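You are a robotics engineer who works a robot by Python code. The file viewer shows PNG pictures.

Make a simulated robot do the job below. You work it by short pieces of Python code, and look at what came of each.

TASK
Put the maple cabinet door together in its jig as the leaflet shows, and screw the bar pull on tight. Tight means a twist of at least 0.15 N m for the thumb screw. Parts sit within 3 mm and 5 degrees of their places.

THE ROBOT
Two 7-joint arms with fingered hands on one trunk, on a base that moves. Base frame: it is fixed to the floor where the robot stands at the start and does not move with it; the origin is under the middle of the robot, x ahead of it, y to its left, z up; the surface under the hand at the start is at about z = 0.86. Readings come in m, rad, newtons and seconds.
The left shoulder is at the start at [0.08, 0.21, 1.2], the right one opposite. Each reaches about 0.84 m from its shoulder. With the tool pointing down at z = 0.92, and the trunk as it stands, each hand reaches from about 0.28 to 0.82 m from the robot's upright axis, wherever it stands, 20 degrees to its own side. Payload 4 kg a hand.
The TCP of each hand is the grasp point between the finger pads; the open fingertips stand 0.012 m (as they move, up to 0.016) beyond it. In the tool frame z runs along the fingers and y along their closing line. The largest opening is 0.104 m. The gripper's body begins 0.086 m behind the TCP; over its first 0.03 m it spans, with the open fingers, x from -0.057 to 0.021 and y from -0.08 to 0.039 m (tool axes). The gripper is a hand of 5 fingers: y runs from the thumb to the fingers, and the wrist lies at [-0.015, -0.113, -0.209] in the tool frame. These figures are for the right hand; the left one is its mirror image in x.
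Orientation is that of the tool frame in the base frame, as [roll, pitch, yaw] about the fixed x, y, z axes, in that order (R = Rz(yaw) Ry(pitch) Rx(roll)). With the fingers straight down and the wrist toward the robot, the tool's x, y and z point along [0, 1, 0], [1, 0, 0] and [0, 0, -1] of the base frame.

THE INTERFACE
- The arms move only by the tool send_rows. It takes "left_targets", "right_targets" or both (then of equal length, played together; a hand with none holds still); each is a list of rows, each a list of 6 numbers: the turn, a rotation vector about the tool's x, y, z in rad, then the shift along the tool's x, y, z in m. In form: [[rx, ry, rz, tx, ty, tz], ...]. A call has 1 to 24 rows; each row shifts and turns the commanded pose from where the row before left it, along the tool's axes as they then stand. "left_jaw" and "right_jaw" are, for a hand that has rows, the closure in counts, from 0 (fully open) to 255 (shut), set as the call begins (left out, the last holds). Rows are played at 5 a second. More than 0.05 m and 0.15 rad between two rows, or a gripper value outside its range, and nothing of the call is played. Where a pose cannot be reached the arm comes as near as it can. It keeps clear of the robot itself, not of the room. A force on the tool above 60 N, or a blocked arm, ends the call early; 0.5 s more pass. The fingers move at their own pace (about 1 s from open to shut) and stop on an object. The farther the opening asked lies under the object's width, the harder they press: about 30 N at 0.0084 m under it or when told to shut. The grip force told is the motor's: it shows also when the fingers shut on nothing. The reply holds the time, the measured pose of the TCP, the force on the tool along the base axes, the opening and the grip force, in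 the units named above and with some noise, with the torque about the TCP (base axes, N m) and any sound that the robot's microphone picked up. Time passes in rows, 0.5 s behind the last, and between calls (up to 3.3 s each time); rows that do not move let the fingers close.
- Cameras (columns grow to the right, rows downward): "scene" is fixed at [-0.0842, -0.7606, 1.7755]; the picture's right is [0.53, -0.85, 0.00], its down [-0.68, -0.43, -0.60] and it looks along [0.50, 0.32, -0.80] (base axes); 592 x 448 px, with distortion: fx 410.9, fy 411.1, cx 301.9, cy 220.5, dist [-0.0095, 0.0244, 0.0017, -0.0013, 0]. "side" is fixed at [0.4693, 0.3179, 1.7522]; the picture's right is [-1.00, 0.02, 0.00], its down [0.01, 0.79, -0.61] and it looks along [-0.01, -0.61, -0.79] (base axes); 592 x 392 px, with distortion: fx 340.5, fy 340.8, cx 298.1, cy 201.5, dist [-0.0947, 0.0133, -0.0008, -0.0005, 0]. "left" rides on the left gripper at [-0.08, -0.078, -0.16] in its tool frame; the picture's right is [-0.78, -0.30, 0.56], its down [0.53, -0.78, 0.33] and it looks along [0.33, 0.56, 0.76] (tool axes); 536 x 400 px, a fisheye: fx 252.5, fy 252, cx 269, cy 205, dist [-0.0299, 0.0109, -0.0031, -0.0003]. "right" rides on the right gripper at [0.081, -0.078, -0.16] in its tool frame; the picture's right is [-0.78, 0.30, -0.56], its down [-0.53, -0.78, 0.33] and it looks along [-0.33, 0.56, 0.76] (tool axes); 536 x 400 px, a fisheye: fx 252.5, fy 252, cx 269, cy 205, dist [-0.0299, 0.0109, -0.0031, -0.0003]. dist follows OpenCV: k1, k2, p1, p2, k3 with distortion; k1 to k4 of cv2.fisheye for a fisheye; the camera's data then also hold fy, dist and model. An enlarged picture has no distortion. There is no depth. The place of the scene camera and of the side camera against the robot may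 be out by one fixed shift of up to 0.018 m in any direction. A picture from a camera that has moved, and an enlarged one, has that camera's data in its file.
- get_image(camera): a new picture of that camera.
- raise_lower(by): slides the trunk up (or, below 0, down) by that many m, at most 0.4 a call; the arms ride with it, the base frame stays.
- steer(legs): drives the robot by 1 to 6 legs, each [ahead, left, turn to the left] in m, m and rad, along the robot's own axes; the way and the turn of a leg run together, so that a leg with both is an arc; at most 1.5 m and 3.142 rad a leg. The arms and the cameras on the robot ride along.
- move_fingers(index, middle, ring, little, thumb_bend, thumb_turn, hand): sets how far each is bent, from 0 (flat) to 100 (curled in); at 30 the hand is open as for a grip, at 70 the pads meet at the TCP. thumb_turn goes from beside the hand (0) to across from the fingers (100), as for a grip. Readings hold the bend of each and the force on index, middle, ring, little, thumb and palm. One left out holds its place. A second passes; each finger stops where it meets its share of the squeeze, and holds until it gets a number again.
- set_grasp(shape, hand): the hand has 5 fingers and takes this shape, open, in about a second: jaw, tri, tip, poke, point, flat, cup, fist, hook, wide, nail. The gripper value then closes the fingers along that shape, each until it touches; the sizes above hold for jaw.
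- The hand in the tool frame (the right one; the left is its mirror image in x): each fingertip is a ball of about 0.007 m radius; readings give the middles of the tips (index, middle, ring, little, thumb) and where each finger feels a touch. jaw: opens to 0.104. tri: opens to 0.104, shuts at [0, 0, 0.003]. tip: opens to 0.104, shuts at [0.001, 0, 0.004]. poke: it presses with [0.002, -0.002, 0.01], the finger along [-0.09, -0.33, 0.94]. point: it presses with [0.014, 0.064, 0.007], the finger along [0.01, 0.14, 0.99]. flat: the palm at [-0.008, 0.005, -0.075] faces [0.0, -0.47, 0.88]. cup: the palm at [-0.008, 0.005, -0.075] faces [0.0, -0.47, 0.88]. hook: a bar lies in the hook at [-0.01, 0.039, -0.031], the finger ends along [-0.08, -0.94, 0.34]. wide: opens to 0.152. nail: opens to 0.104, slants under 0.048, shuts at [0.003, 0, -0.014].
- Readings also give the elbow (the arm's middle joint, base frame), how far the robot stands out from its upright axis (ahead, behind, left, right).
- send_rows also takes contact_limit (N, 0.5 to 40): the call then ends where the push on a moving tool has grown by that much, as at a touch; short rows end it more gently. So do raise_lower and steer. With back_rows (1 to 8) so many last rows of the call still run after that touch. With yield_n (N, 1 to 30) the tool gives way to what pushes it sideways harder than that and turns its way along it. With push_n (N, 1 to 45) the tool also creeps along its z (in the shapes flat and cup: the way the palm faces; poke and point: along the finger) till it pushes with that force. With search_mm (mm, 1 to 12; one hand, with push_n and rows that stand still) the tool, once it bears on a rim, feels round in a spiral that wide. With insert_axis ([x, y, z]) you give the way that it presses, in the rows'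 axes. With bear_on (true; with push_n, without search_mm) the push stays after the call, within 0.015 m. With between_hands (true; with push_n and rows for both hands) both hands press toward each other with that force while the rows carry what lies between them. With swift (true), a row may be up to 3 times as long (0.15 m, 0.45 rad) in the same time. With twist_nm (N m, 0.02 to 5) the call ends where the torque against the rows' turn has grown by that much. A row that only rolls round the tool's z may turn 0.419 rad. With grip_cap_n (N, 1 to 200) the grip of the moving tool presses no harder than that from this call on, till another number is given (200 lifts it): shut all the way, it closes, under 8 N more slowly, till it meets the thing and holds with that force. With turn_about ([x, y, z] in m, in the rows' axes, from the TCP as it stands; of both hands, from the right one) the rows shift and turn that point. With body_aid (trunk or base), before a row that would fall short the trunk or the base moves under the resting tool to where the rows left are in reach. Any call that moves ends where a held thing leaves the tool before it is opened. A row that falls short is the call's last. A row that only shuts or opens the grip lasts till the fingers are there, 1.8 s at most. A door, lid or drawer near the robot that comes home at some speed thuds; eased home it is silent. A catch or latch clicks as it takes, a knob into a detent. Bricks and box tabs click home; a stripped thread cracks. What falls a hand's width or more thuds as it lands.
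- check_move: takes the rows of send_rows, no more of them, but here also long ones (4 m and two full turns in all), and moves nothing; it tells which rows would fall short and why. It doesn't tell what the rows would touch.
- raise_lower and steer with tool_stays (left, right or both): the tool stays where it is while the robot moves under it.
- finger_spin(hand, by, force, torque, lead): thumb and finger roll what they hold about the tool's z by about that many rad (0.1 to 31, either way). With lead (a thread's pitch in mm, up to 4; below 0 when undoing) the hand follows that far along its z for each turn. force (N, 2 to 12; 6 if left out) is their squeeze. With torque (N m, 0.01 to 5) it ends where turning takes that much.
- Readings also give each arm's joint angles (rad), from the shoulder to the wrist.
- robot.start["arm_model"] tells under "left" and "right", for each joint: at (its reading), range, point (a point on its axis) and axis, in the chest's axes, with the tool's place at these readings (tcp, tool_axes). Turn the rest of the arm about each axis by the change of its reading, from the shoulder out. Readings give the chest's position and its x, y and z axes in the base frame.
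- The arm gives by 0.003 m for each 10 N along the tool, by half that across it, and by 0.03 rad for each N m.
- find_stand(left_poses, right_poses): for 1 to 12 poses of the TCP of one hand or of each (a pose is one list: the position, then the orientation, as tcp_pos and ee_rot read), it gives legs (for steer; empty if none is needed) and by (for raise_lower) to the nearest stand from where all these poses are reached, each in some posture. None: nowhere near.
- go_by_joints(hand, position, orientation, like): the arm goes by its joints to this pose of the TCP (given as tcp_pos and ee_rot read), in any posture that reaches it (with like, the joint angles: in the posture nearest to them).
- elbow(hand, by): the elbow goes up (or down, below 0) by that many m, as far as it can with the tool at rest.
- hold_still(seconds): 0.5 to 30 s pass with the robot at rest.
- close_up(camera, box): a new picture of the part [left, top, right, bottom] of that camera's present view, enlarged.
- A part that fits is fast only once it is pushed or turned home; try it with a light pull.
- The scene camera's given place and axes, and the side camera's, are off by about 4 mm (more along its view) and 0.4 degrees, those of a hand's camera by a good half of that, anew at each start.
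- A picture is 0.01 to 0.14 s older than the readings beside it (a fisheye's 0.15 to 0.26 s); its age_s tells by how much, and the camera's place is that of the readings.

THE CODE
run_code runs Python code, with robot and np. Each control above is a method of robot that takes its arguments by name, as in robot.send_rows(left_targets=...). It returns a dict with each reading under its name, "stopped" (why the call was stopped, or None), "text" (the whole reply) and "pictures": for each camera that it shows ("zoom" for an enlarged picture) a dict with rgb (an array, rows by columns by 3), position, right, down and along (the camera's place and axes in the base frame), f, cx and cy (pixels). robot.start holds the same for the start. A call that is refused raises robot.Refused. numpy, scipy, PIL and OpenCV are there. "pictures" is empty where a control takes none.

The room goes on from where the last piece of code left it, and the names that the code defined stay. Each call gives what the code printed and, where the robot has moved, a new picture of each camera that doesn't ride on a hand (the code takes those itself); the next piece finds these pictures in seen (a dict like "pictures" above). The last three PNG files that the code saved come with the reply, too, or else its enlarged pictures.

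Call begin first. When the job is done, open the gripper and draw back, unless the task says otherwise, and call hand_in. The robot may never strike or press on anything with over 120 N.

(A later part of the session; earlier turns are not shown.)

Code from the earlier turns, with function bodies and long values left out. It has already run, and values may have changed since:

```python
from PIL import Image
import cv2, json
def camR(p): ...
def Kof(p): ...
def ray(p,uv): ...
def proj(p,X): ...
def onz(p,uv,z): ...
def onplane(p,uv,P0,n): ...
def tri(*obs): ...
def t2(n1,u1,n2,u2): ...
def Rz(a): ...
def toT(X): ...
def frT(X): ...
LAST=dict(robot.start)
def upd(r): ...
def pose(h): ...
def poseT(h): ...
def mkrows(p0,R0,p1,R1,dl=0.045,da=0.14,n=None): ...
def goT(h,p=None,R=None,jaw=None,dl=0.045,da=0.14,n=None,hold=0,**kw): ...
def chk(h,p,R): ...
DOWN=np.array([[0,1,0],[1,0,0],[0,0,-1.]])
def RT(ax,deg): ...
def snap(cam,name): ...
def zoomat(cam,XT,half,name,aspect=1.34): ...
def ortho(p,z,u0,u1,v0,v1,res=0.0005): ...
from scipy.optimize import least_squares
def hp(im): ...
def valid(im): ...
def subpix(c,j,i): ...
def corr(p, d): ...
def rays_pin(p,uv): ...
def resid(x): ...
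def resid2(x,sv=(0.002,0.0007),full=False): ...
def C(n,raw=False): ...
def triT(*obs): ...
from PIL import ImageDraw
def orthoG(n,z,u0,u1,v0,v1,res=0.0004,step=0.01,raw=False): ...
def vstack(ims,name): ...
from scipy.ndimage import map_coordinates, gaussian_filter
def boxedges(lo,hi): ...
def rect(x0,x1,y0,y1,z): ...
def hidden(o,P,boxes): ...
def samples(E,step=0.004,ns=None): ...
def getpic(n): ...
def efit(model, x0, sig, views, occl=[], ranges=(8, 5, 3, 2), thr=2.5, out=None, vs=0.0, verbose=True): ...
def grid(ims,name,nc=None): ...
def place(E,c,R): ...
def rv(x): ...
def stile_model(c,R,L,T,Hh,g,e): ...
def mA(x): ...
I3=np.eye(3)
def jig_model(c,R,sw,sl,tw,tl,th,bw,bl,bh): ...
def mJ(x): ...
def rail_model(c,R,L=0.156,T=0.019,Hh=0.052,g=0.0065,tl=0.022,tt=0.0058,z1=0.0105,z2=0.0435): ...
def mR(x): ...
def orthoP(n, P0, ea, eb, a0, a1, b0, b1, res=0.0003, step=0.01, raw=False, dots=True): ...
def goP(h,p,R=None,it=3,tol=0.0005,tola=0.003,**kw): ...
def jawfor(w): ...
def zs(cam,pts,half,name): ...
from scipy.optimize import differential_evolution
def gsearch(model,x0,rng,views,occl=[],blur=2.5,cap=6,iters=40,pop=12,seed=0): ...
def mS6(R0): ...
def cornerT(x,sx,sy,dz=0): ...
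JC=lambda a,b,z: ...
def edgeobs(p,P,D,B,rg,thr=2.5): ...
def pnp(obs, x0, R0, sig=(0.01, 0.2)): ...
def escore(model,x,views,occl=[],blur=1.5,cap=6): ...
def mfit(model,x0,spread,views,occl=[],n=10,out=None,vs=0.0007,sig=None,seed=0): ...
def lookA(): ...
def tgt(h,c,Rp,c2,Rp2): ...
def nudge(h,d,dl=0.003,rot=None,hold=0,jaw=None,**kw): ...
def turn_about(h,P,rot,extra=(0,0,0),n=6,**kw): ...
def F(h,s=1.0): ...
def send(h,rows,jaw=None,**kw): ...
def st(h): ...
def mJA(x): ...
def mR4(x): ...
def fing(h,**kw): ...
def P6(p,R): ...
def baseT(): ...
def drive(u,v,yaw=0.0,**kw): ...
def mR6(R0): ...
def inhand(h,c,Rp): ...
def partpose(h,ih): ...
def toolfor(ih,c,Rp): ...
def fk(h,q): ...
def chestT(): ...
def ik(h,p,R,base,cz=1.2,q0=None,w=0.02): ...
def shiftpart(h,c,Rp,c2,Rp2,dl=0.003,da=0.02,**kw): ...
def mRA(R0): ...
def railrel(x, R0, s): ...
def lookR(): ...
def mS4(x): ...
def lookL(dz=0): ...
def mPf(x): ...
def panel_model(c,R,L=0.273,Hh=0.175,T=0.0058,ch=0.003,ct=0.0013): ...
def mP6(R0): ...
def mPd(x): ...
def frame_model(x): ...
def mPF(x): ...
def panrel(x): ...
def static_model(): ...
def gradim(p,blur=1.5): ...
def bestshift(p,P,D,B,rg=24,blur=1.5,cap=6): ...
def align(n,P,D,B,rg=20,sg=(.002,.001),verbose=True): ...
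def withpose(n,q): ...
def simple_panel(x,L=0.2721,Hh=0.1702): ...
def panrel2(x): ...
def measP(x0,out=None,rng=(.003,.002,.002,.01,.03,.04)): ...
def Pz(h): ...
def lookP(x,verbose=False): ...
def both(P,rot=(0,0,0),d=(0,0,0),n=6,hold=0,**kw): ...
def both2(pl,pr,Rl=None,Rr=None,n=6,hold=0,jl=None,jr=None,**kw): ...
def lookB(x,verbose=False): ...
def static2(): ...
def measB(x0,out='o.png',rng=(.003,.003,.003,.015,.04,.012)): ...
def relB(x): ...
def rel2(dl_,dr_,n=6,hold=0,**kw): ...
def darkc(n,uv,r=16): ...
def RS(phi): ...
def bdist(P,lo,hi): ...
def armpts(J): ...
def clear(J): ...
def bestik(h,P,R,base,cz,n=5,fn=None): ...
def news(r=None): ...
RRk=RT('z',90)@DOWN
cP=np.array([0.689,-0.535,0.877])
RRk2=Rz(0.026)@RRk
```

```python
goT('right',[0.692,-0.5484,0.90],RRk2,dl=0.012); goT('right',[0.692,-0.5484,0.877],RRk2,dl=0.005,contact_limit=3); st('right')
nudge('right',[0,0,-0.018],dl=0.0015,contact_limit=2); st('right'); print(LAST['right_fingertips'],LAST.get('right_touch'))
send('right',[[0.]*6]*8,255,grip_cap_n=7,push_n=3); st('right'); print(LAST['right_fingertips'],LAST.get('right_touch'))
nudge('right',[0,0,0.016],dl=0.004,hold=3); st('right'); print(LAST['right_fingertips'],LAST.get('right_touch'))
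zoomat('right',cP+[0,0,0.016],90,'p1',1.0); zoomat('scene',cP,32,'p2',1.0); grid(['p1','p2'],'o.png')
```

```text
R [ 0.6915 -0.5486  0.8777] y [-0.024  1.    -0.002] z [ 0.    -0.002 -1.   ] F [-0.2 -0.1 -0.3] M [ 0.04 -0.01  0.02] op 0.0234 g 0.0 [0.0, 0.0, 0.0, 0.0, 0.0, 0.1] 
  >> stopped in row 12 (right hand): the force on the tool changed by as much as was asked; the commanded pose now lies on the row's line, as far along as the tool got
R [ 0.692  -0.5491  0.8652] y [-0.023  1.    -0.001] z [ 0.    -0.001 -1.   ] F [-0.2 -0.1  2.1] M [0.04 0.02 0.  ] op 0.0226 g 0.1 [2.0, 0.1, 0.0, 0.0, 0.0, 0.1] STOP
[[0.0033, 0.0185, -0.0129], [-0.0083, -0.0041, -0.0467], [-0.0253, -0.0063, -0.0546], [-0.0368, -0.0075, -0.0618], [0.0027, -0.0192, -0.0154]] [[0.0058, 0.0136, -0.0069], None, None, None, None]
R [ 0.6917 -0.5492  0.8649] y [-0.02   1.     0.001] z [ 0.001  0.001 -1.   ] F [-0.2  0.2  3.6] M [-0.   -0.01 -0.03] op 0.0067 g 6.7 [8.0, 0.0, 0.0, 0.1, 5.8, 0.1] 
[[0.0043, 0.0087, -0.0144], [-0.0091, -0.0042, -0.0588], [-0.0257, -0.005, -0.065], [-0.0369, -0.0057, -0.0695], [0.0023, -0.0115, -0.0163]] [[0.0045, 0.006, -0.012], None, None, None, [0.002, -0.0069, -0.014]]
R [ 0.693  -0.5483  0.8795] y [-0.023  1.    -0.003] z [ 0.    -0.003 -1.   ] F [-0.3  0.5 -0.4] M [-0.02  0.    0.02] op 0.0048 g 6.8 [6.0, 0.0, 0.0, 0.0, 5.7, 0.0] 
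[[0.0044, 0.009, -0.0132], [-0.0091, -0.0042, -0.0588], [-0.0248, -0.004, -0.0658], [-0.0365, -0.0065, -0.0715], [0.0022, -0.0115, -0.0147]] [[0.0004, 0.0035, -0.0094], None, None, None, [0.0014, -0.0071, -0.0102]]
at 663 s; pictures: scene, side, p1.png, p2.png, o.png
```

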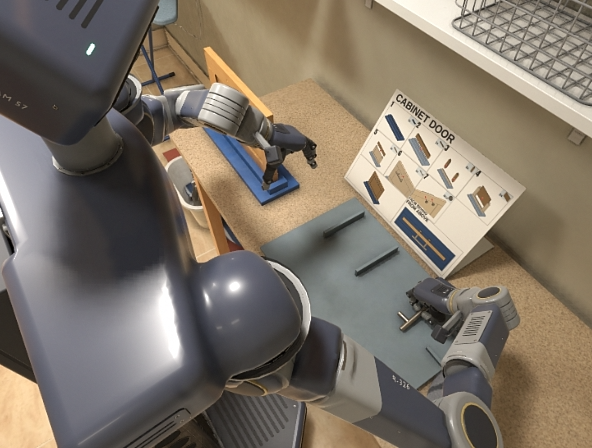

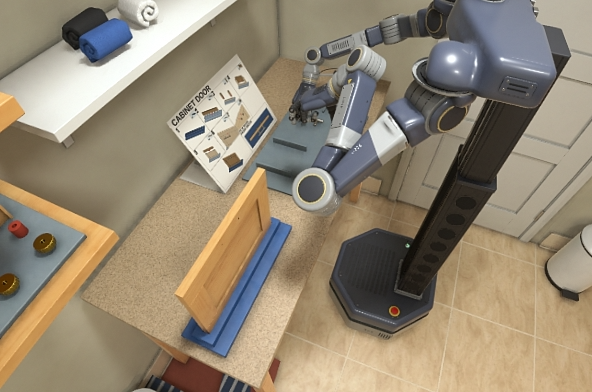

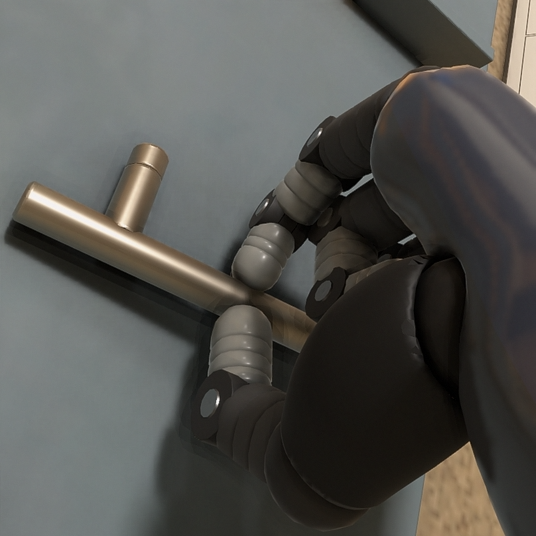

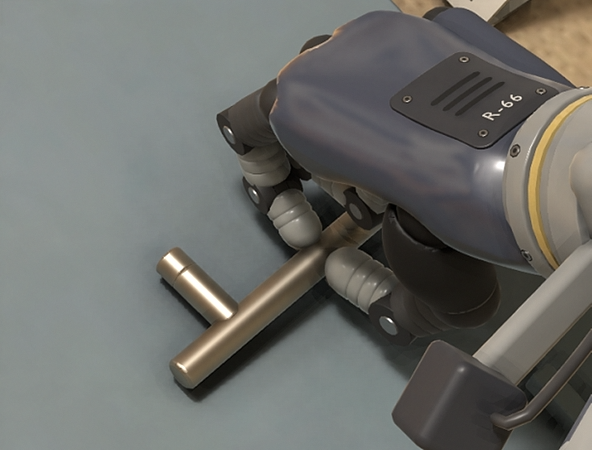

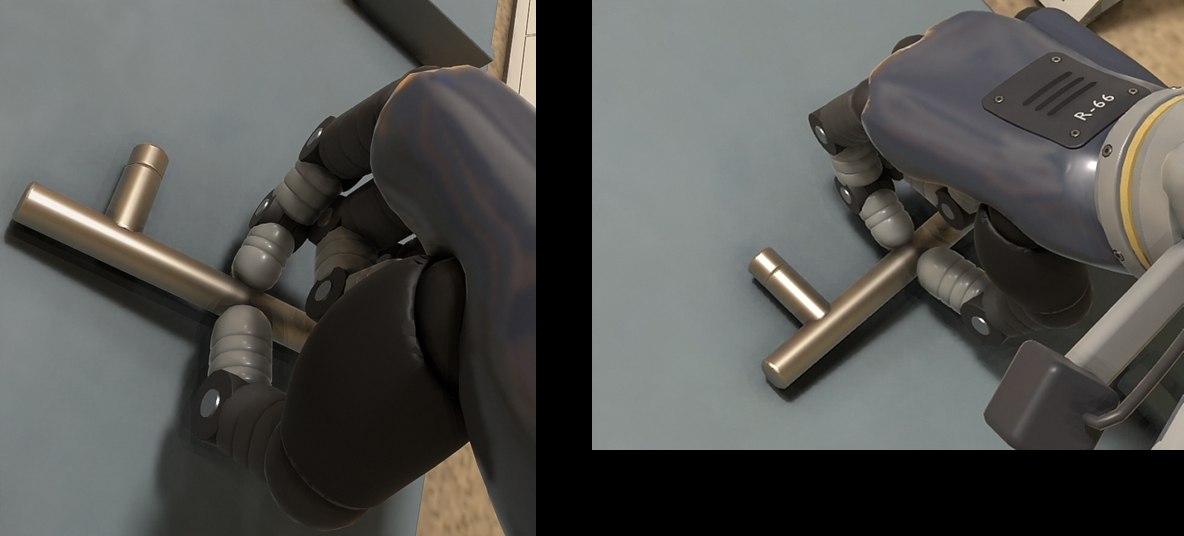

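```python
nudge('right',[0,0,0.02],dl=0.004); print(F('right',3)); st('right'); print(LAST['right_fingertips'],LAST.get('right_touch'))
# pull frame: x along posts, y along bar, origin on bar axis at the middle
PL=0.0324
def pull_cyl(x,R0=I3):
    R=rv(x[3:6])@R0; c=x[:3]
    return [(c+R@[0,-0.0635,0],c+R@[0,0.0635,0],0.0055,0),(c+R@[0.007,0.038,0],c+R@[PL,0.038,0],0.0054,2),(c+R@[0.007,-0.038,0],c+R@[PL,-0.038,0],0.0054,2)]
def cyl_pts(cyls,o,step=0.003,ns=None):
    P=[];D=[]
    for k,(a,b,r,ends) in enumerate(cyls):
        L=np.linalg.norm(b-a); d=(b-a)/L; n=max(2,int(round(L,4)/step+0.5)); e=o-a; e=e-d*(e@d); dist=np.linalg.norm(e); e/=dist; m=np.cross(d,e); s=r/dist
        for sg in(-1,1):
            off=r*(s*e+sg*np.sqrt(1-s*s)*m)
            for t in (np.arange(n)+0.5)/n: P.append(a+(b-a)*t+off); D.append(d)
        for j,(c,sd) in enumerate(((a,-1),(b,1))):
            if ends==2 and j==0: continue
            if ends==3: continue
            side=-1 if (o-c)@d*sd>0 else 1
            for th in np.radians(np.linspace(-60,60,7)):
                P.append(c+(r-0.0003)*(side*np.cos(th)*e+np.sin(th)*m)); D.append(-side*np.sin(th)*e+np.cos(th)*m)
    return np.array(P),np.array(D)
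def cylhid(P,o,cyls):
    h=np.zeros(len(P),bool)
    for a,b,r,_ in cyls:
        for t in np.linspace(0,1,max(3,int(np.linalg.norm(b-a)/0.003))):
            c=a+(b-a)*t; d=P-o; L=np.linalg.norm(d,axis=1); d=d/L[:,None]; s=d@(c-o)
            h|=(np.linalg.norm(o+d*s[:,None]-c,axis=1)<r*0.8)&(s<L-0.002)&(np.linalg.norm(P-c,axis=1)>r*1.25)
    return h
def cfit(model,x0,sig,views,occl=[],ranges=(10,6,4,3),out=None,vs=0.0004,search=None,thr=2.0,verbose=True):
    x0=np.array(x0,float); sig=np.array(sig,float); pics=[getpic(v) for v in views]; nx=len(x0); os_=[toT(p['position']) for p in pics]
    def vis(x,i):
        P,_=cyl_pts(model(x),os_[i]); return ~cylhid(P,os_[i],model(x))&(~hidden(os_[i],P,occl) if len(occl) else True)
    if search is not None:
        rng=np.array(search,float); fr=np.where(rng>1e-5)[0]; Gs=[]; vv=[vis(x0,i) for i in range(len(pics))]
        for p in pics:
            g=cv2.GaussianBlur(np.asarray(p['rgb']).astype(np.float32),(0,0),2.0); Gs.append(np.concatenate([cv2.Sobel(g,cv2.CV_32F,1,0)/4,cv2.Sobel(g,cv2.CV_32F,0,1)/4],2))
        def f(y):
            x=x0.copy(); x[fr]+=y*rng[fr]; s=0
            for p,G_,v,o in zip(pics,Gs,vv,os_):
                P,D=cyl_pts(model(x),o); uv=proj(p,frT(P[v])); t=proj(p,frT(P[v]+D[v]*1e-3))-uv; t/=np.linalg.norm(t,axis=1)[:,None]+1e-9
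                H,W=G_.shape[:2]; ok=(uv[:,0]>0)&(uv[:,0]<W-1)&(uv[:,1]>0)&(uv[:,1]<H-1)
                g=G_[np.round(uv[ok,1]).astype(int),np.round(uv[ok,0]).astype(int)]; t=t[ok]
                gn=np.linalg.norm(-g[:,:3]*t[:,1:2]+g[:,3:]*t[:,0:1],axis=1); gt=np.linalg.norm(g[:,:3]*t[:,0:1]+g[:,3:]*t[:,1:2],axis=1)
                s+=np.tanh(np.maximum(gn-2*gt,0)/6).sum()
            return -s
        r=differential_evolution(f,[(-1,1)]*len(fr),maxiter=25,popsize=9,seed=0,polish=False,tol=1e-3,x0=np.zeros(len(fr))); x0=x0.copy(); x0[fr]+=r.x*rng[fr]
    y=np.zeros(nx+3*len(pics)); sh=lambda y,i:y[nx+3*i:nx+3*i+3]*vs
    gs=[gaussian_filter(np.asarray(p['rgb']).astype(float),(0.8,0.8,0)) for p in pics]
    for rg in ranges:
        obs=[]; x=x0+y[:nx]*sig
        for i,p in enumerate(pics):
            P,D=cyl_pts(model(x),os_[i]); Pi=P+sh(y,i); uv=proj(p,frT(Pi)); t=proj(p,frT(Pi+D*1e-3))-uv; t/=np.linalg.norm(t,axis=1)[:,None]+1e-9; nr=np.c_[-t[:,1],t[:,0]]
            H,W=p['rgb'].shape[:2]; idx=np.where(vis(x,i)&(uv[:,0]>rg+2)&(uv[:,0]<W-rg-3)&(uv[:,1]>rg+2)&(uv[:,1]<H-rg-3))[0]
            if not len(idx): obs.append((idx,uv[idx],nr[idx])); continue
            s=np.arange(-rg-0.5,rg+0.51,0.25); Q=uv[idx,None,:]+nr[idx,None,:]*s[None,:,None]
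            prof=np.stack([map_coordinates(gs[i][...,c],[Q[...,1],Q[...,0]],order=1,mode='nearest') for c in range(3)],-1)
            g=np.linalg.norm(prof[:,4:]-prof[:,:-4],axis=2)/np.sqrt(3); sm=s[2:-2]; j=(g*np.exp(-0.5*(sm/(rg*0.9))**2)).argmax(1)
            good=(g[np.arange(len(j)),j]>thr)&(j>0)&(j<len(sm)-1); obs.append((idx[good],(uv[idx]+nr[idx]*sm[j][:,None])[good],nr[idx][good]))
        def f(y):
            r=[]
            for i,(p,(idx,q,nr)) in enumerate(zip(pics,obs)):
                if len(idx): r.append(((proj(p,frT(cyl_pts(model(x0+y[:nx]*sig),os_[i])[0][idx]+sh(y,i)))-q)*nr).sum(1))
            r=np.concatenate(r); f.r=r; return np.r_[np.sign(r)*np.sqrt(np.log1p((r/max(0.7,rg/4))**2))*0.7,y]
        y=least_squares(f,y,max_nfev=12).x; f(y)
    x=x0+y[:nx]*sig
    if verbose: print('n',len(f.r),'med',np.median(abs(f.r)).round(2),'x',x)
    if out:
        ims=[]
        for i,p in enumerate(pics):
            im=Image.fromarray(np.asarray(p['rgb'])).copy(); d=ImageDraw.Draw(im); P,_=cyl_pts(model(x),os_[i])
            for u,v in proj(p,frT(P[vis(x,i)]+sh(y,i))): d.rectangle([u-.5,v-.5,u+.5,v+.5],fill=(0,255,0))
            ims.append(im)
        grid(ims,out)
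    return x
p,R=poseT('right'); c0=p+R@[0.003,-0.001,-0.010]
zoomat('right',c0+[-0.02,0.005,0],75,'p1',1.0); zoomat('scene',c0,28,'p2',1.0); zoomat('side',c0,20,'p3',1.0)
RP0=RT('z',90)
xp=cfit(lambda x:pull_cyl(x,RP0),np.r_[c0,0,0,0.02],[.002]*3+[.1]*3,['p1','p2','p3'],out='o.png',search=[.003,.003,.003,.3,.2,.1])
```

```text
(array([ 0.0995,  0.2648, -0.9   ]), array([ 0.  ,  0.  , -0.03]))
R [ 0.6933 -0.5492  0.8997] y [-0.023  1.    -0.003] z [ 0.    -0.003 -1.   ] F [ 0.1  0.3 -0.9] M [ 0.    0.   -0.03] op 0.0047 g 7.0 [6.3, 0.1, 0.0, 0.1, 6.7, 0.0] 
[[0.004, 0.0083, -0.014], [-0.0091, -0.0042, -0.0588], [-0.0248, -0.004, -0.0658], [-0.0365, -0.0065, -0.0715], [0.0042, -0.0127, -0.015]] [[0.0022, 0.0032, -0.0093], None, None, None, [0.0018, -0.0085, -0.0092]]
n 251 med 0.71 x [ 0.688  -0.5502  0.9072 -0.1149 -0.2038 -0.0361]
at 670 s; pictures: scene, side, p2.png, p3.png, o.png
```

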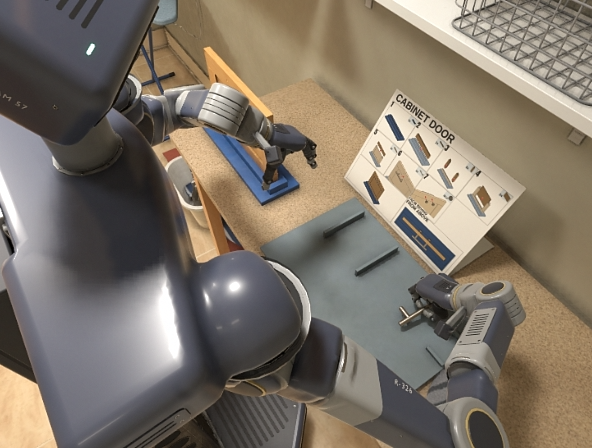

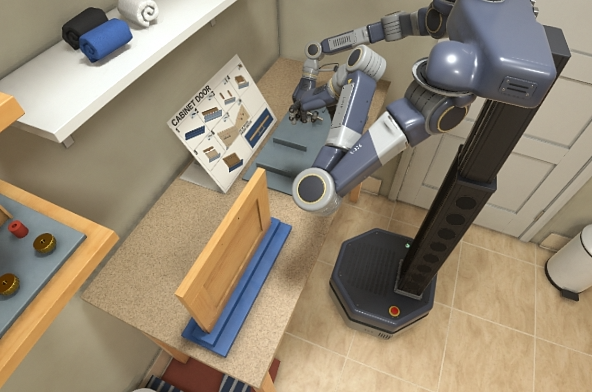

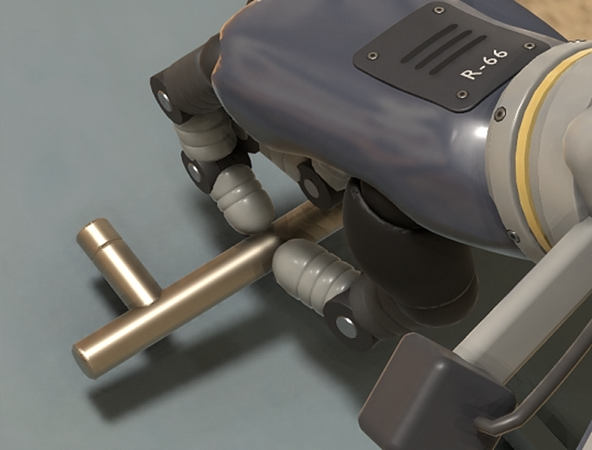

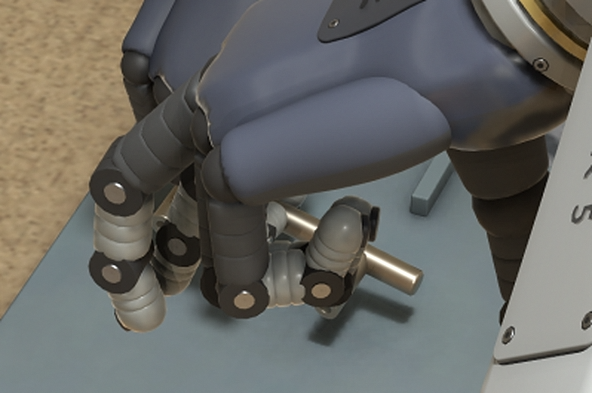

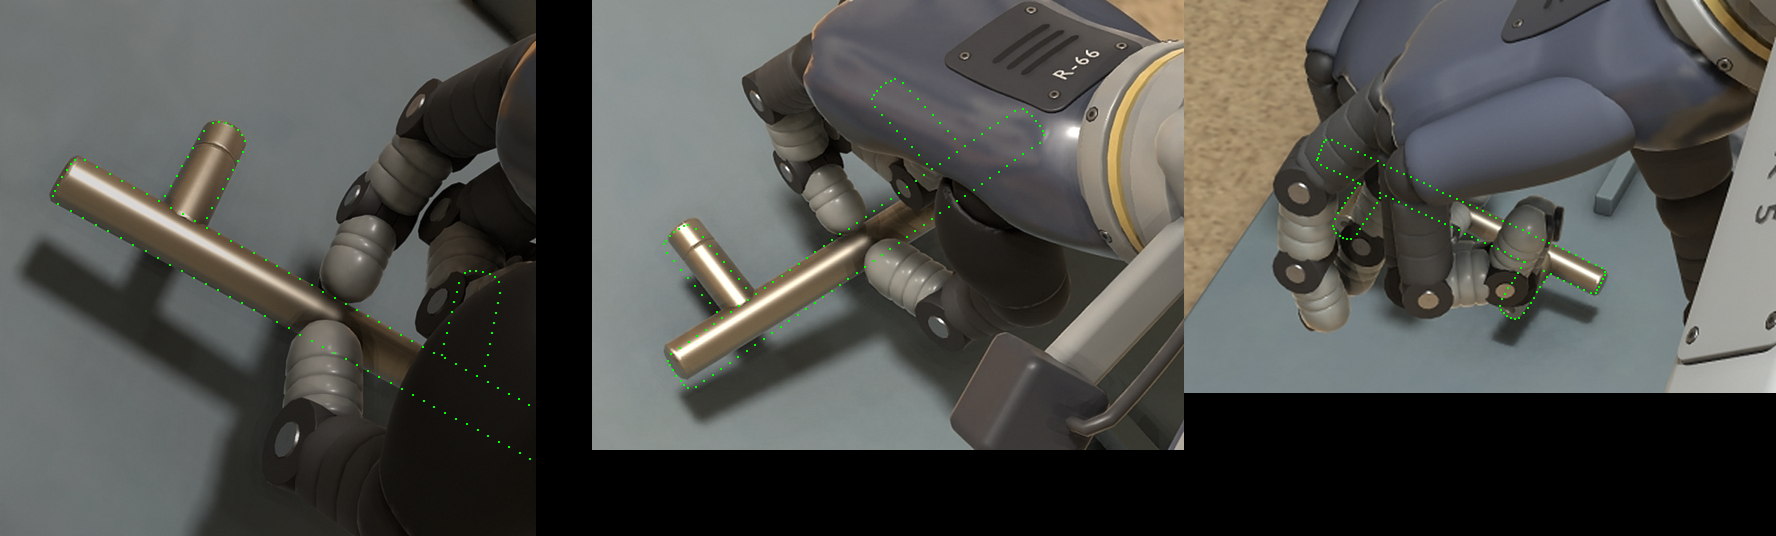

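```python
zoomat('right',c0+[-0.02,0.005,0],75,'q1',1.0)
print(F('right',4)); print(LAST['right_fingertips'],LAST.get('right_touch'))
zoomat('right',c0+[-0.02,0.005,0],75,'q2',1.0)
send('right',[[0.]*6]*6,255,grip_cap_n=10); st('right'); print(LAST['right_fingertips'],LAST.get('right_touch'))
print(F('right',3)); print(LAST['right_fingertips'],LAST.get('right_touch'))
zoomat('right',c0+[-0.02,0.005,0],75,'q3',1.0); grid(['q1','q2','q3'],'o.png')
```

```text
(array([ 0.5708, -0.2901, -1.6   ]), array([-0.053 ,  0.0199, -0.01  ]))
[[0.0041, 0.0089, -0.0133], [-0.0091, -0.0042, -0.0588], [-0.0248, -0.004, -0.0658], [-0.0365, -0.0065, -0.0715], [0.0022, -0.0122, -0.0149]] [[-0.0003, 0.0038, -0.008], None, None, None, [0.001, -0.0071, -0.0096]]
R [ 0.6933 -0.5492  0.8997] y [-0.023  1.    -0.003] z [ 0.    -0.003 -1.   ] F [-0.7  1.3 -1.3] M [-0.01  0.02 -0.02] op 0.0041 g 10.3 [8.5, 0.0, 0.0, 0.0, 8.3, 0.0] 
[[0.0043, 0.0081, -0.0123], [-0.0091, -0.0042, -0.0588], [-0.0248, -0.004, -0.0658], [-0.0365, -0.0065, -0.0715], [0.0019, -0.012, -0.0143]] [[0.001, 0.0027, -0.0086], None, None, None, [0.003, -0.007, -0.0078]]
(array([-0.6957, -0.645 , -1.4   ]), array([-0.0256,  0.0323,  0.02  ]))
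[[0.0043, 0.0081, -0.0123], [-0.0091, -0.0042, -0.0588], [-0.0248, -0.004, -0.0658], [-0.0365, -0.0065, -0.0715], [0.0028, -0.0122, -0.0135]] [[0.0017, 0.0033, -0.0087], None, None, None, [0.0023, -0.0081, -0.0091]]
at 681 s; pictures: scene, side, q2.png, q3.png, o.png
```

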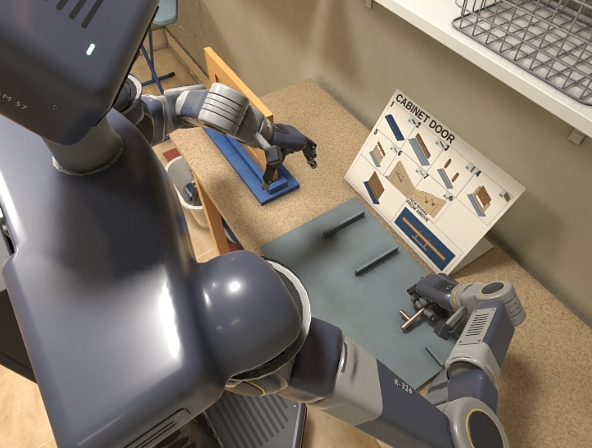

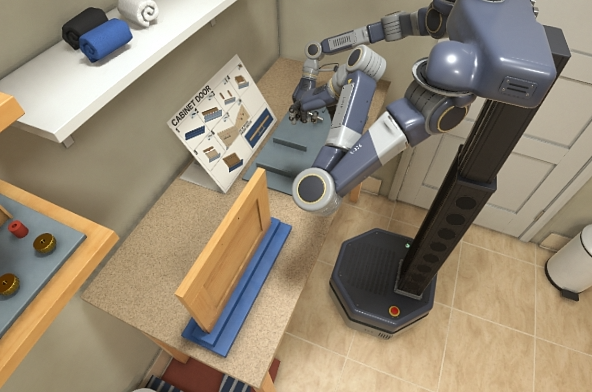

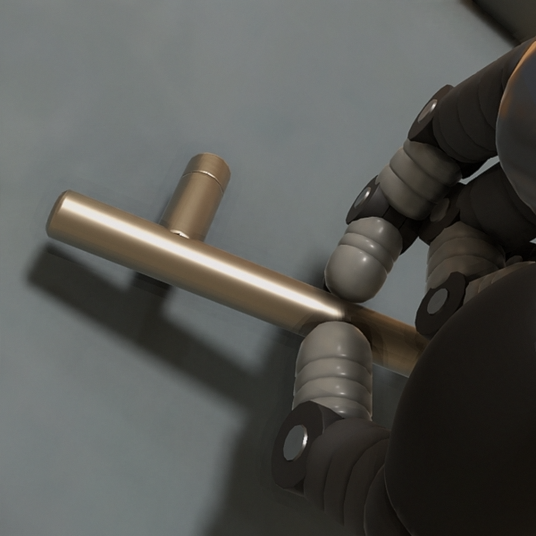

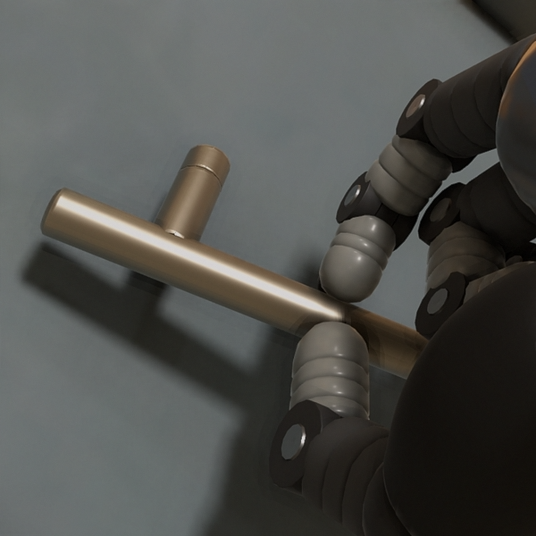

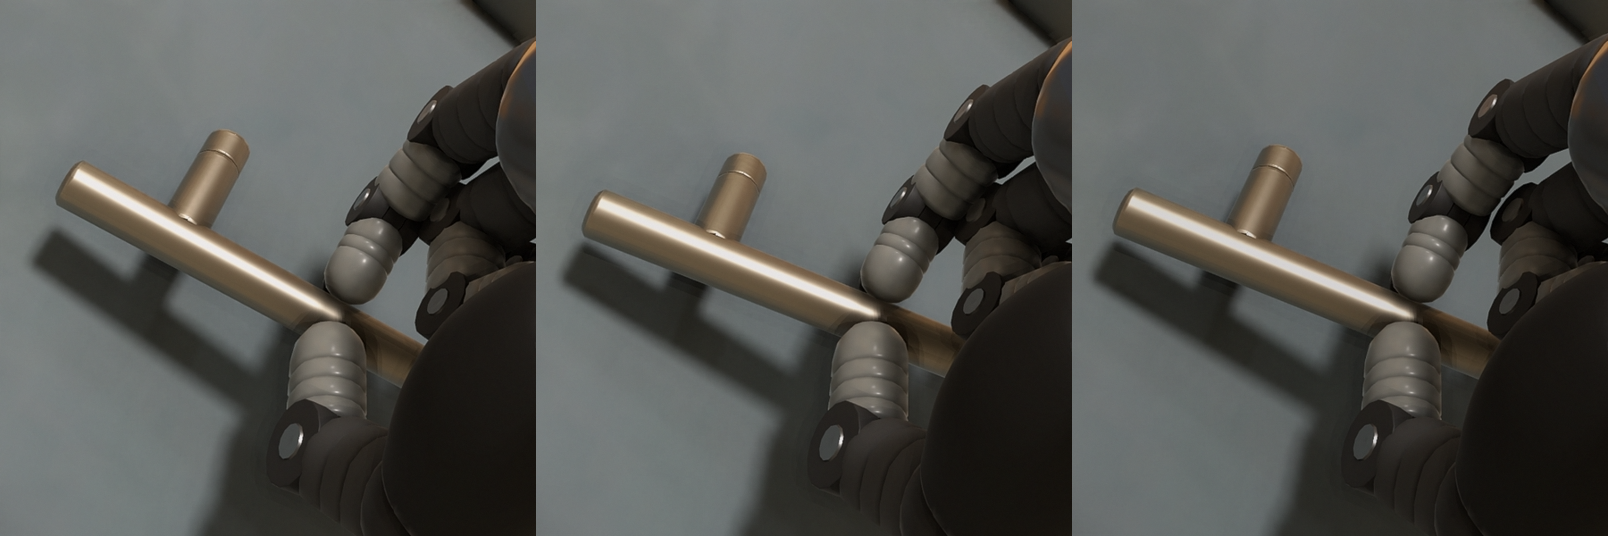

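```python
def lookpull(x,out='o.png',search=(.002,.002,.002,.35,.2,.15),cams=('right','scene','side')):
    ns=[]
    for c in cams:
        zoomat(c,x[:3]+([-0.02,0,0] if c=='right' else 0),{'right':75,'left':75,'scene':28,'side':20}[c],'p_'+c,1.0); ns.append('p_'+c)
    return cfit(lambda y:pull_cyl(y,RP0),x,[.002]*3+[.1]*3,ns,out=out,search=search)
goT('left',poseT('left')[0]+[-0.08,0.03,0.0],dl=0.03)
nudge('right',[0,0,0.015],dl=0.004); send('right',[[0.]*6]*10,255,grip_cap_n=6); F('right',5); st('right'); print(LAST['right_fingertips'],LAST.get('right_touch'))
p,R=poseT('right'); c0=p+R@[0.003,-0.001,-0.009]
xp=lookpull(np.r_[c0,-0.45,-0.25,0.0],search=(.003,.003,.003,.5,.25,.25))
```

```text
>> left hand out of reach, approached as far as the arm can: row 2 (row 2: the arm would meet the robot's body; short by 0.025 m and 0.0 rad)
R [ 0.6926 -0.5506  0.9135] y [-0.023  1.    -0.003] z [ 0.    -0.003 -1.   ] F [-0.8  0.2 -1.2] M [-0.03 -0.01  0.01] op 0.0043 g 6.0 [5.9, 0.0, 0.1, 0.0, 6.1, 0.0] 
[[0.0043, 0.0075, -0.013], [-0.0091, -0.0042, -0.0588], [-0.0248, -0.004, -0.0658], [-0.0365, -0.0065, -0.0715], [0.0028, -0.0122, -0.0135]] [[-0.0001, 0.0038, -0.0084], None, None, None, [0.0008, -0.008, -0.0086]]
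n 208 med 0.65 x [ 0.69   -0.5512  0.9215 -0.3244 -0.2593  0.029 ]
at 693 s; pictures: scene, side, p_scene.png, p_side.png, o.png
```

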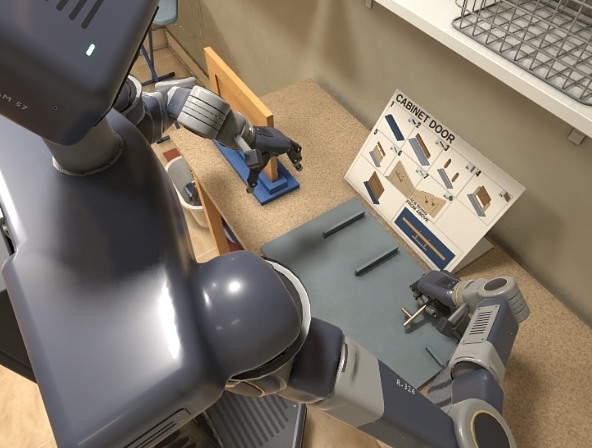

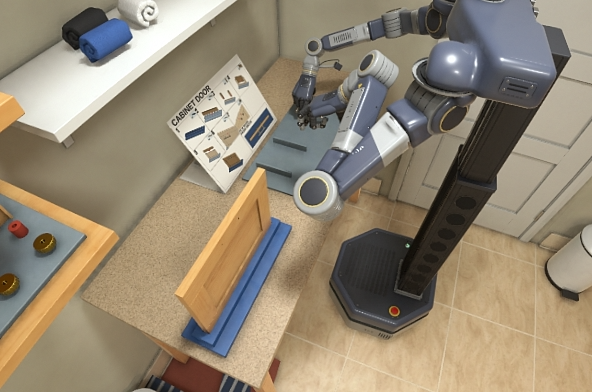

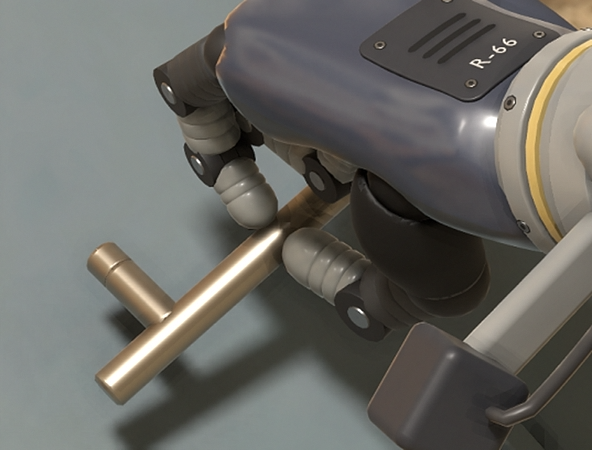

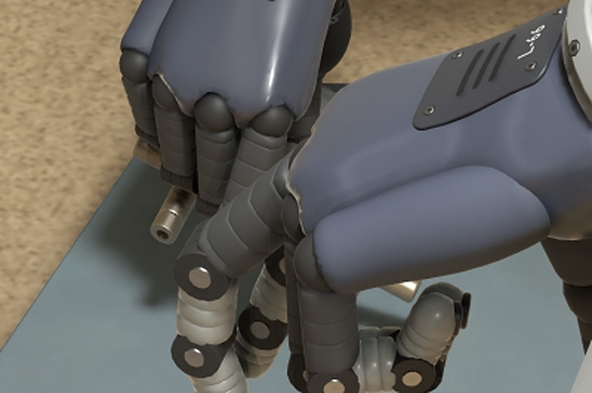

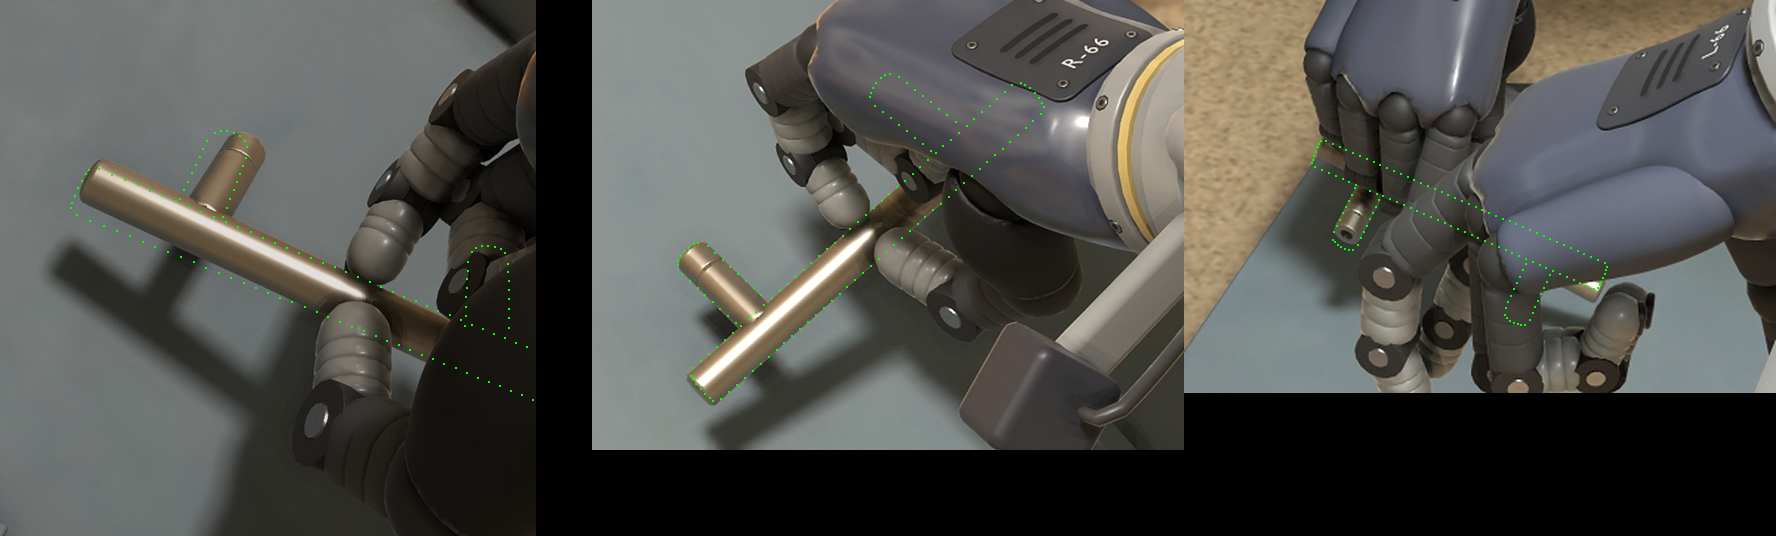

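```python
goT('left',[0.55,-0.2,1.16],DOWN,dl=0.03)
ims=[]
for k,(f_,t_,tt) in enumerate([(70,50,100),(80,50,100),(90,45,100),(50,70,100),(50,80,100),(50,90,100),(50,100,100)]):
    r=upd(robot.move_fingers(hand='left',index=f_,middle=f_,ring=100,little=100,thumb_bend=t_,thumb_turn=tt))
    print(f_,t_,LAST['left_bend'],np.round(np.array(LAST['left_fingertips'])[[0,1,4]]*1000,1).tolist(),LAST['left_finger forces'])
    zoomat('side',poseT('left')[0]+[0,0,0.04],26,'t%d'%k,1.0); ims.append('t%d'%k)
grid(ims[:6],'o.png'); st('right')
```

```text
70 50 [49.0, 47.0, 100.0, 100.0, 49.0, 100.0] [[-8.1, 29.5, 8.1], [12.4, 33.7, 7.7], [0.7, -33.9, 2.6]] [0.1, 0.1, 0.1, 0.0, 0.1, 0.1]
80 50 [58.0, 73.0, 100.0, 100.0, 55.0, 100.0] [[-7.9, 15.0, 6.5], [10.8, 4.1, -2.9], [0.7, -33.9, 2.6]] [0.1, 0.0, 0.0, 0.0, 0.1, 0.0]
90 45 [60.0, 84.0, 100.0, 100.0, 48.0, 100.0] [[-6.4, 13.3, 7.7], [9.3, -16.1, -24.3], [0.4, -39.6, 3.4]] [0.0, 0.2, 0.0, 0.1, 0.1, 0.1]
50 70 [56.0, 73.0, 100.0, 100.0, 71.0, 100.0] [[-5.0, 21.3, 7.2], [9.6, 4.9, -5.3], [-0.2, -8.0, 2.7]] [0.0, 0.0, 0.1, 0.0, 0.1, 0.1]
50 80 [45.0, 52.0, 100.0, 100.0, 80.0, 100.0] [[-6.3, 37.2, 5.6], [11.3, 30.6, 3.7], [-4.7, 9.5, -4.8]] [0.0, 0.1, 0.0, 0.1, 0.0, 0.1]
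50 90 [45.0, 50.0, 100.0, 100.0, 88.0, 100.0] [[-6.0, 38.3, 6.0], [11.2, 33.3, 3.7], [-7.7, 25.9, -18.2]] [0.0, 0.1, 0.0, 0.0, 0.0, 0.0]
50 100 [46.0, 50.0, 100.0, 100.0, 94.0, 100.0] [[-6.2, 37.5, 4.4], [11.2, 33.3, 3.7], [-10.1, 31.7, -23.9]] [0.1, 0.0, 0.0, 0.1, 0.0, 0.1]
R [ 0.6926 -0.5504  0.9135] y [-0.023  1.    -0.003] z [ 0.    -0.003 -1.   ] F [ 0.7 -0.1 -0.9] M [-0.01 -0.04  0.04] op 0.0043 g 5.5 [5.7, 0.0, 0.0, 0.1, 5.8, 0.1]
at 704 s; pictures: scene, side, t5.png, t6.png, o.png
```

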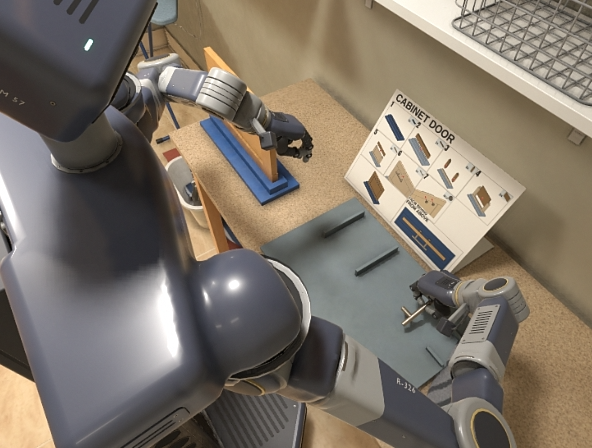

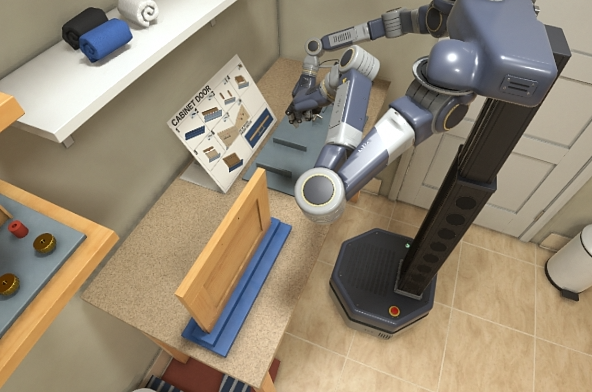

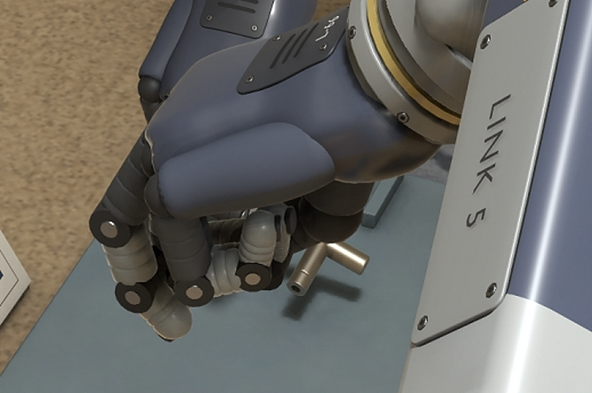

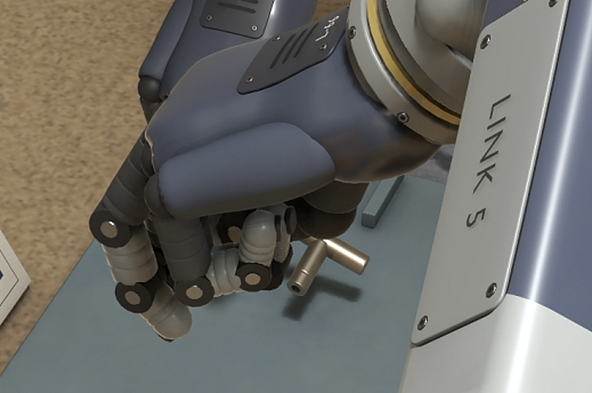

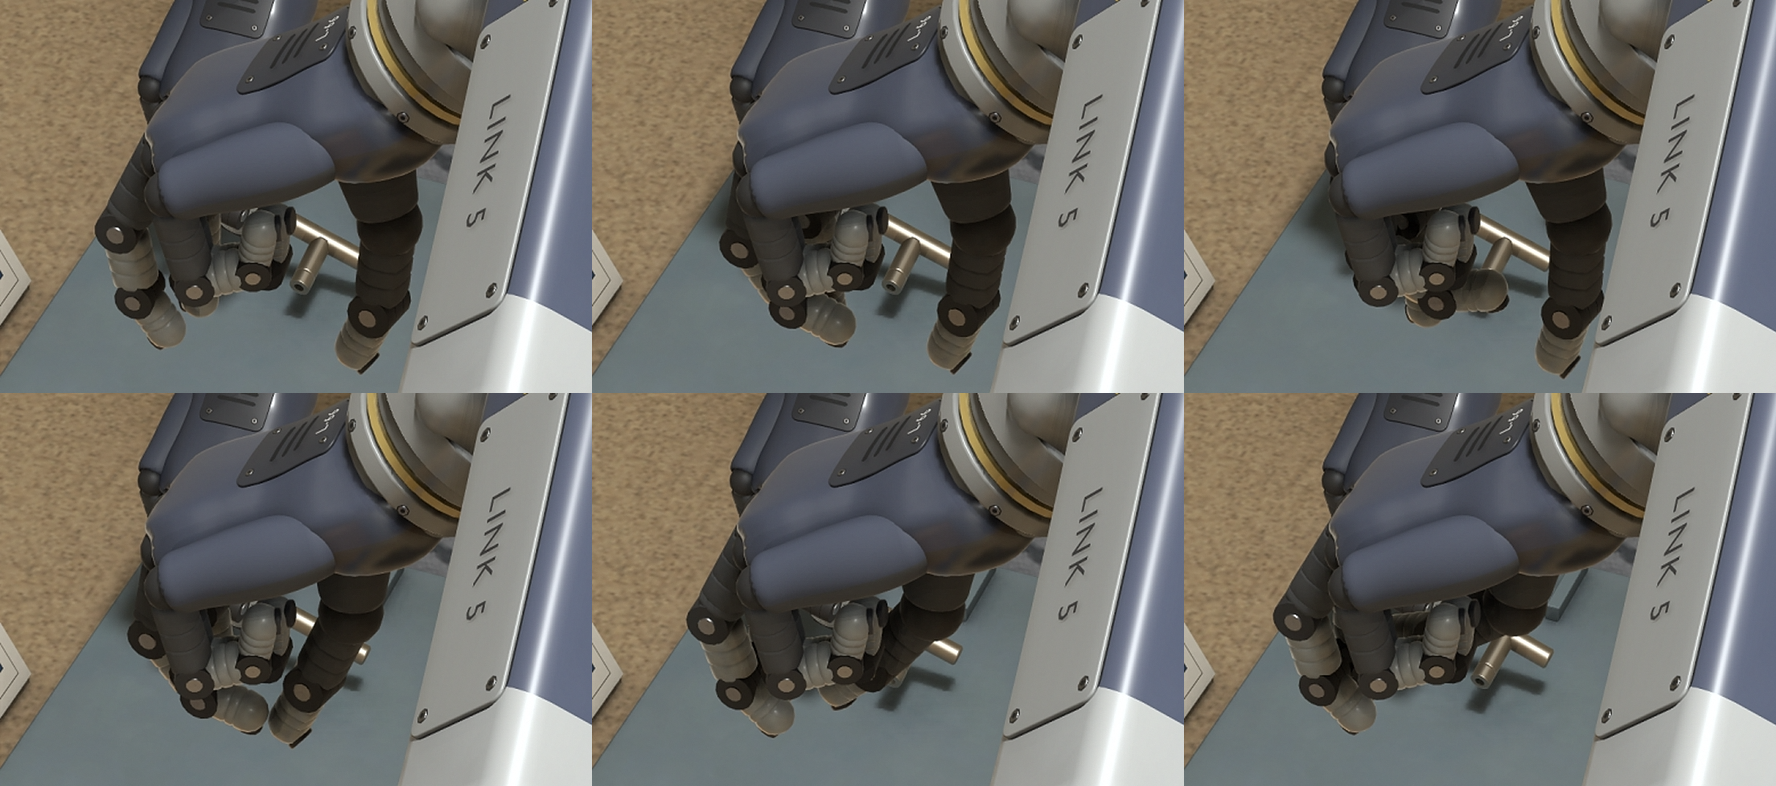

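```python
upd(robot.set_grasp(shape='nail',hand='left'))
goT('left',[0.53,-0.12,1.22],DOWN,dl=0.03); print(toT(LAST['left_elbow']))
cW=np.array([0.69,-0.39,0.885])
zoomat('scene',cW,28,'w1',1.0); zoomat('side',cW,24,'w2',1.0); zoomat('right',cW,70,'w3',1.0)
grid([orthoG(n,0.896,0.61,0.78,-0.43,-0.35,res=0.00025) for n in('w1','w2','w3')],'o2.png')
p,R=poseT('right'); c0=p+R@[0.003,-0.001,-0.009]
xp=lookpull(np.r_[c0,-0.3,-0.3,0.0],search=(.002,.002,.002,.3,.15,.2))
```

```text
[0.3093 0.1426 1.2933]
n 226 med 0.6 x [ 0.6898 -0.5503  0.9202 -0.2718 -0.3803 -0.0568]
at 707 s; pictures: scene, side, p_scene.png, p_side.png, o.png
```

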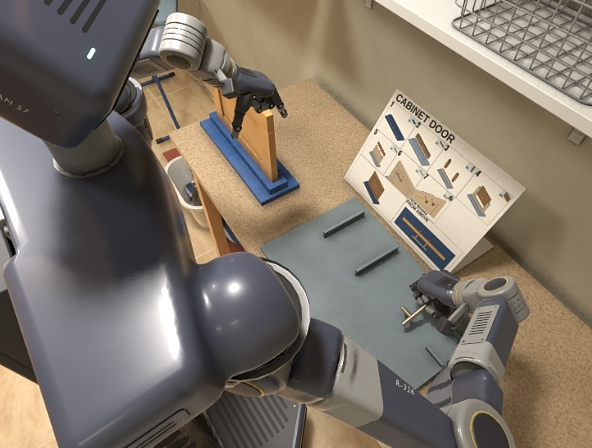

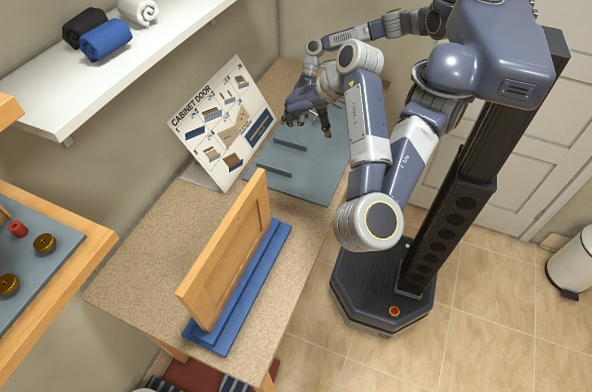

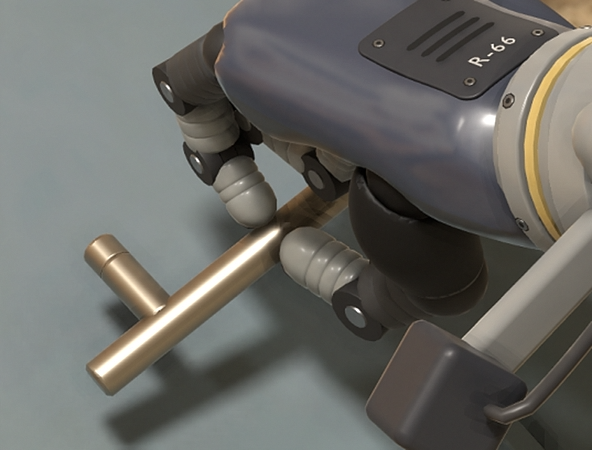

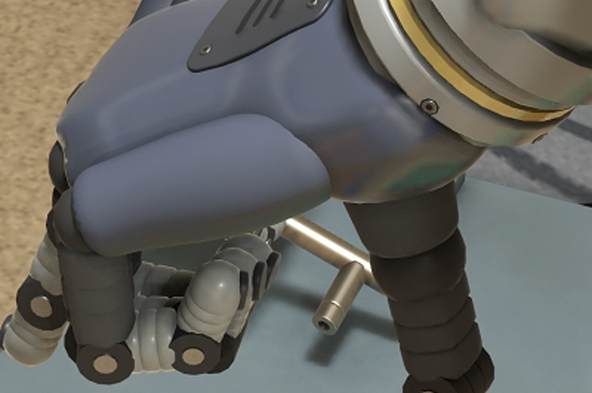

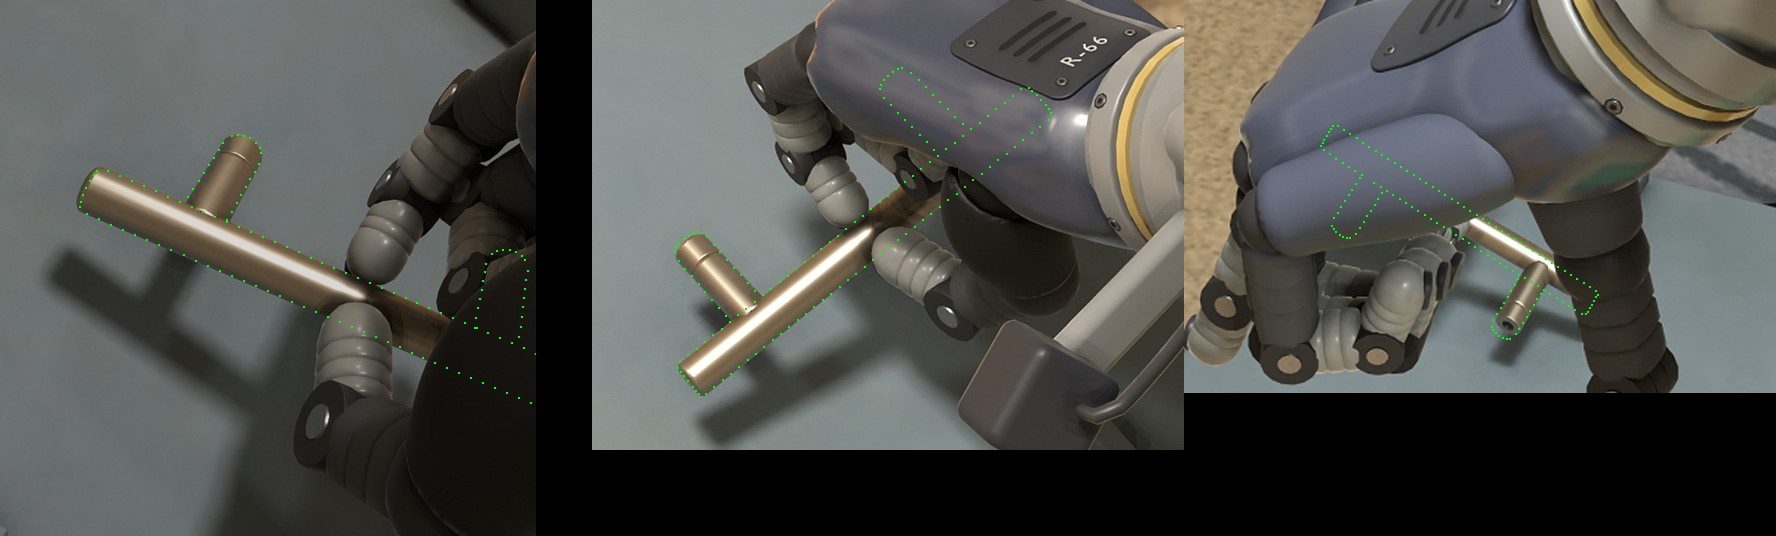

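```python
grid([orthoG(n,0.896,0.61,0.78,-0.43,-0.35,res=0.00025) for n in('w1','w2','w3')],'o2.png'); grid(['w1','w2','w3'],'o.png')
```

```text
at 707 s; pictures: o2.png, o.png
```

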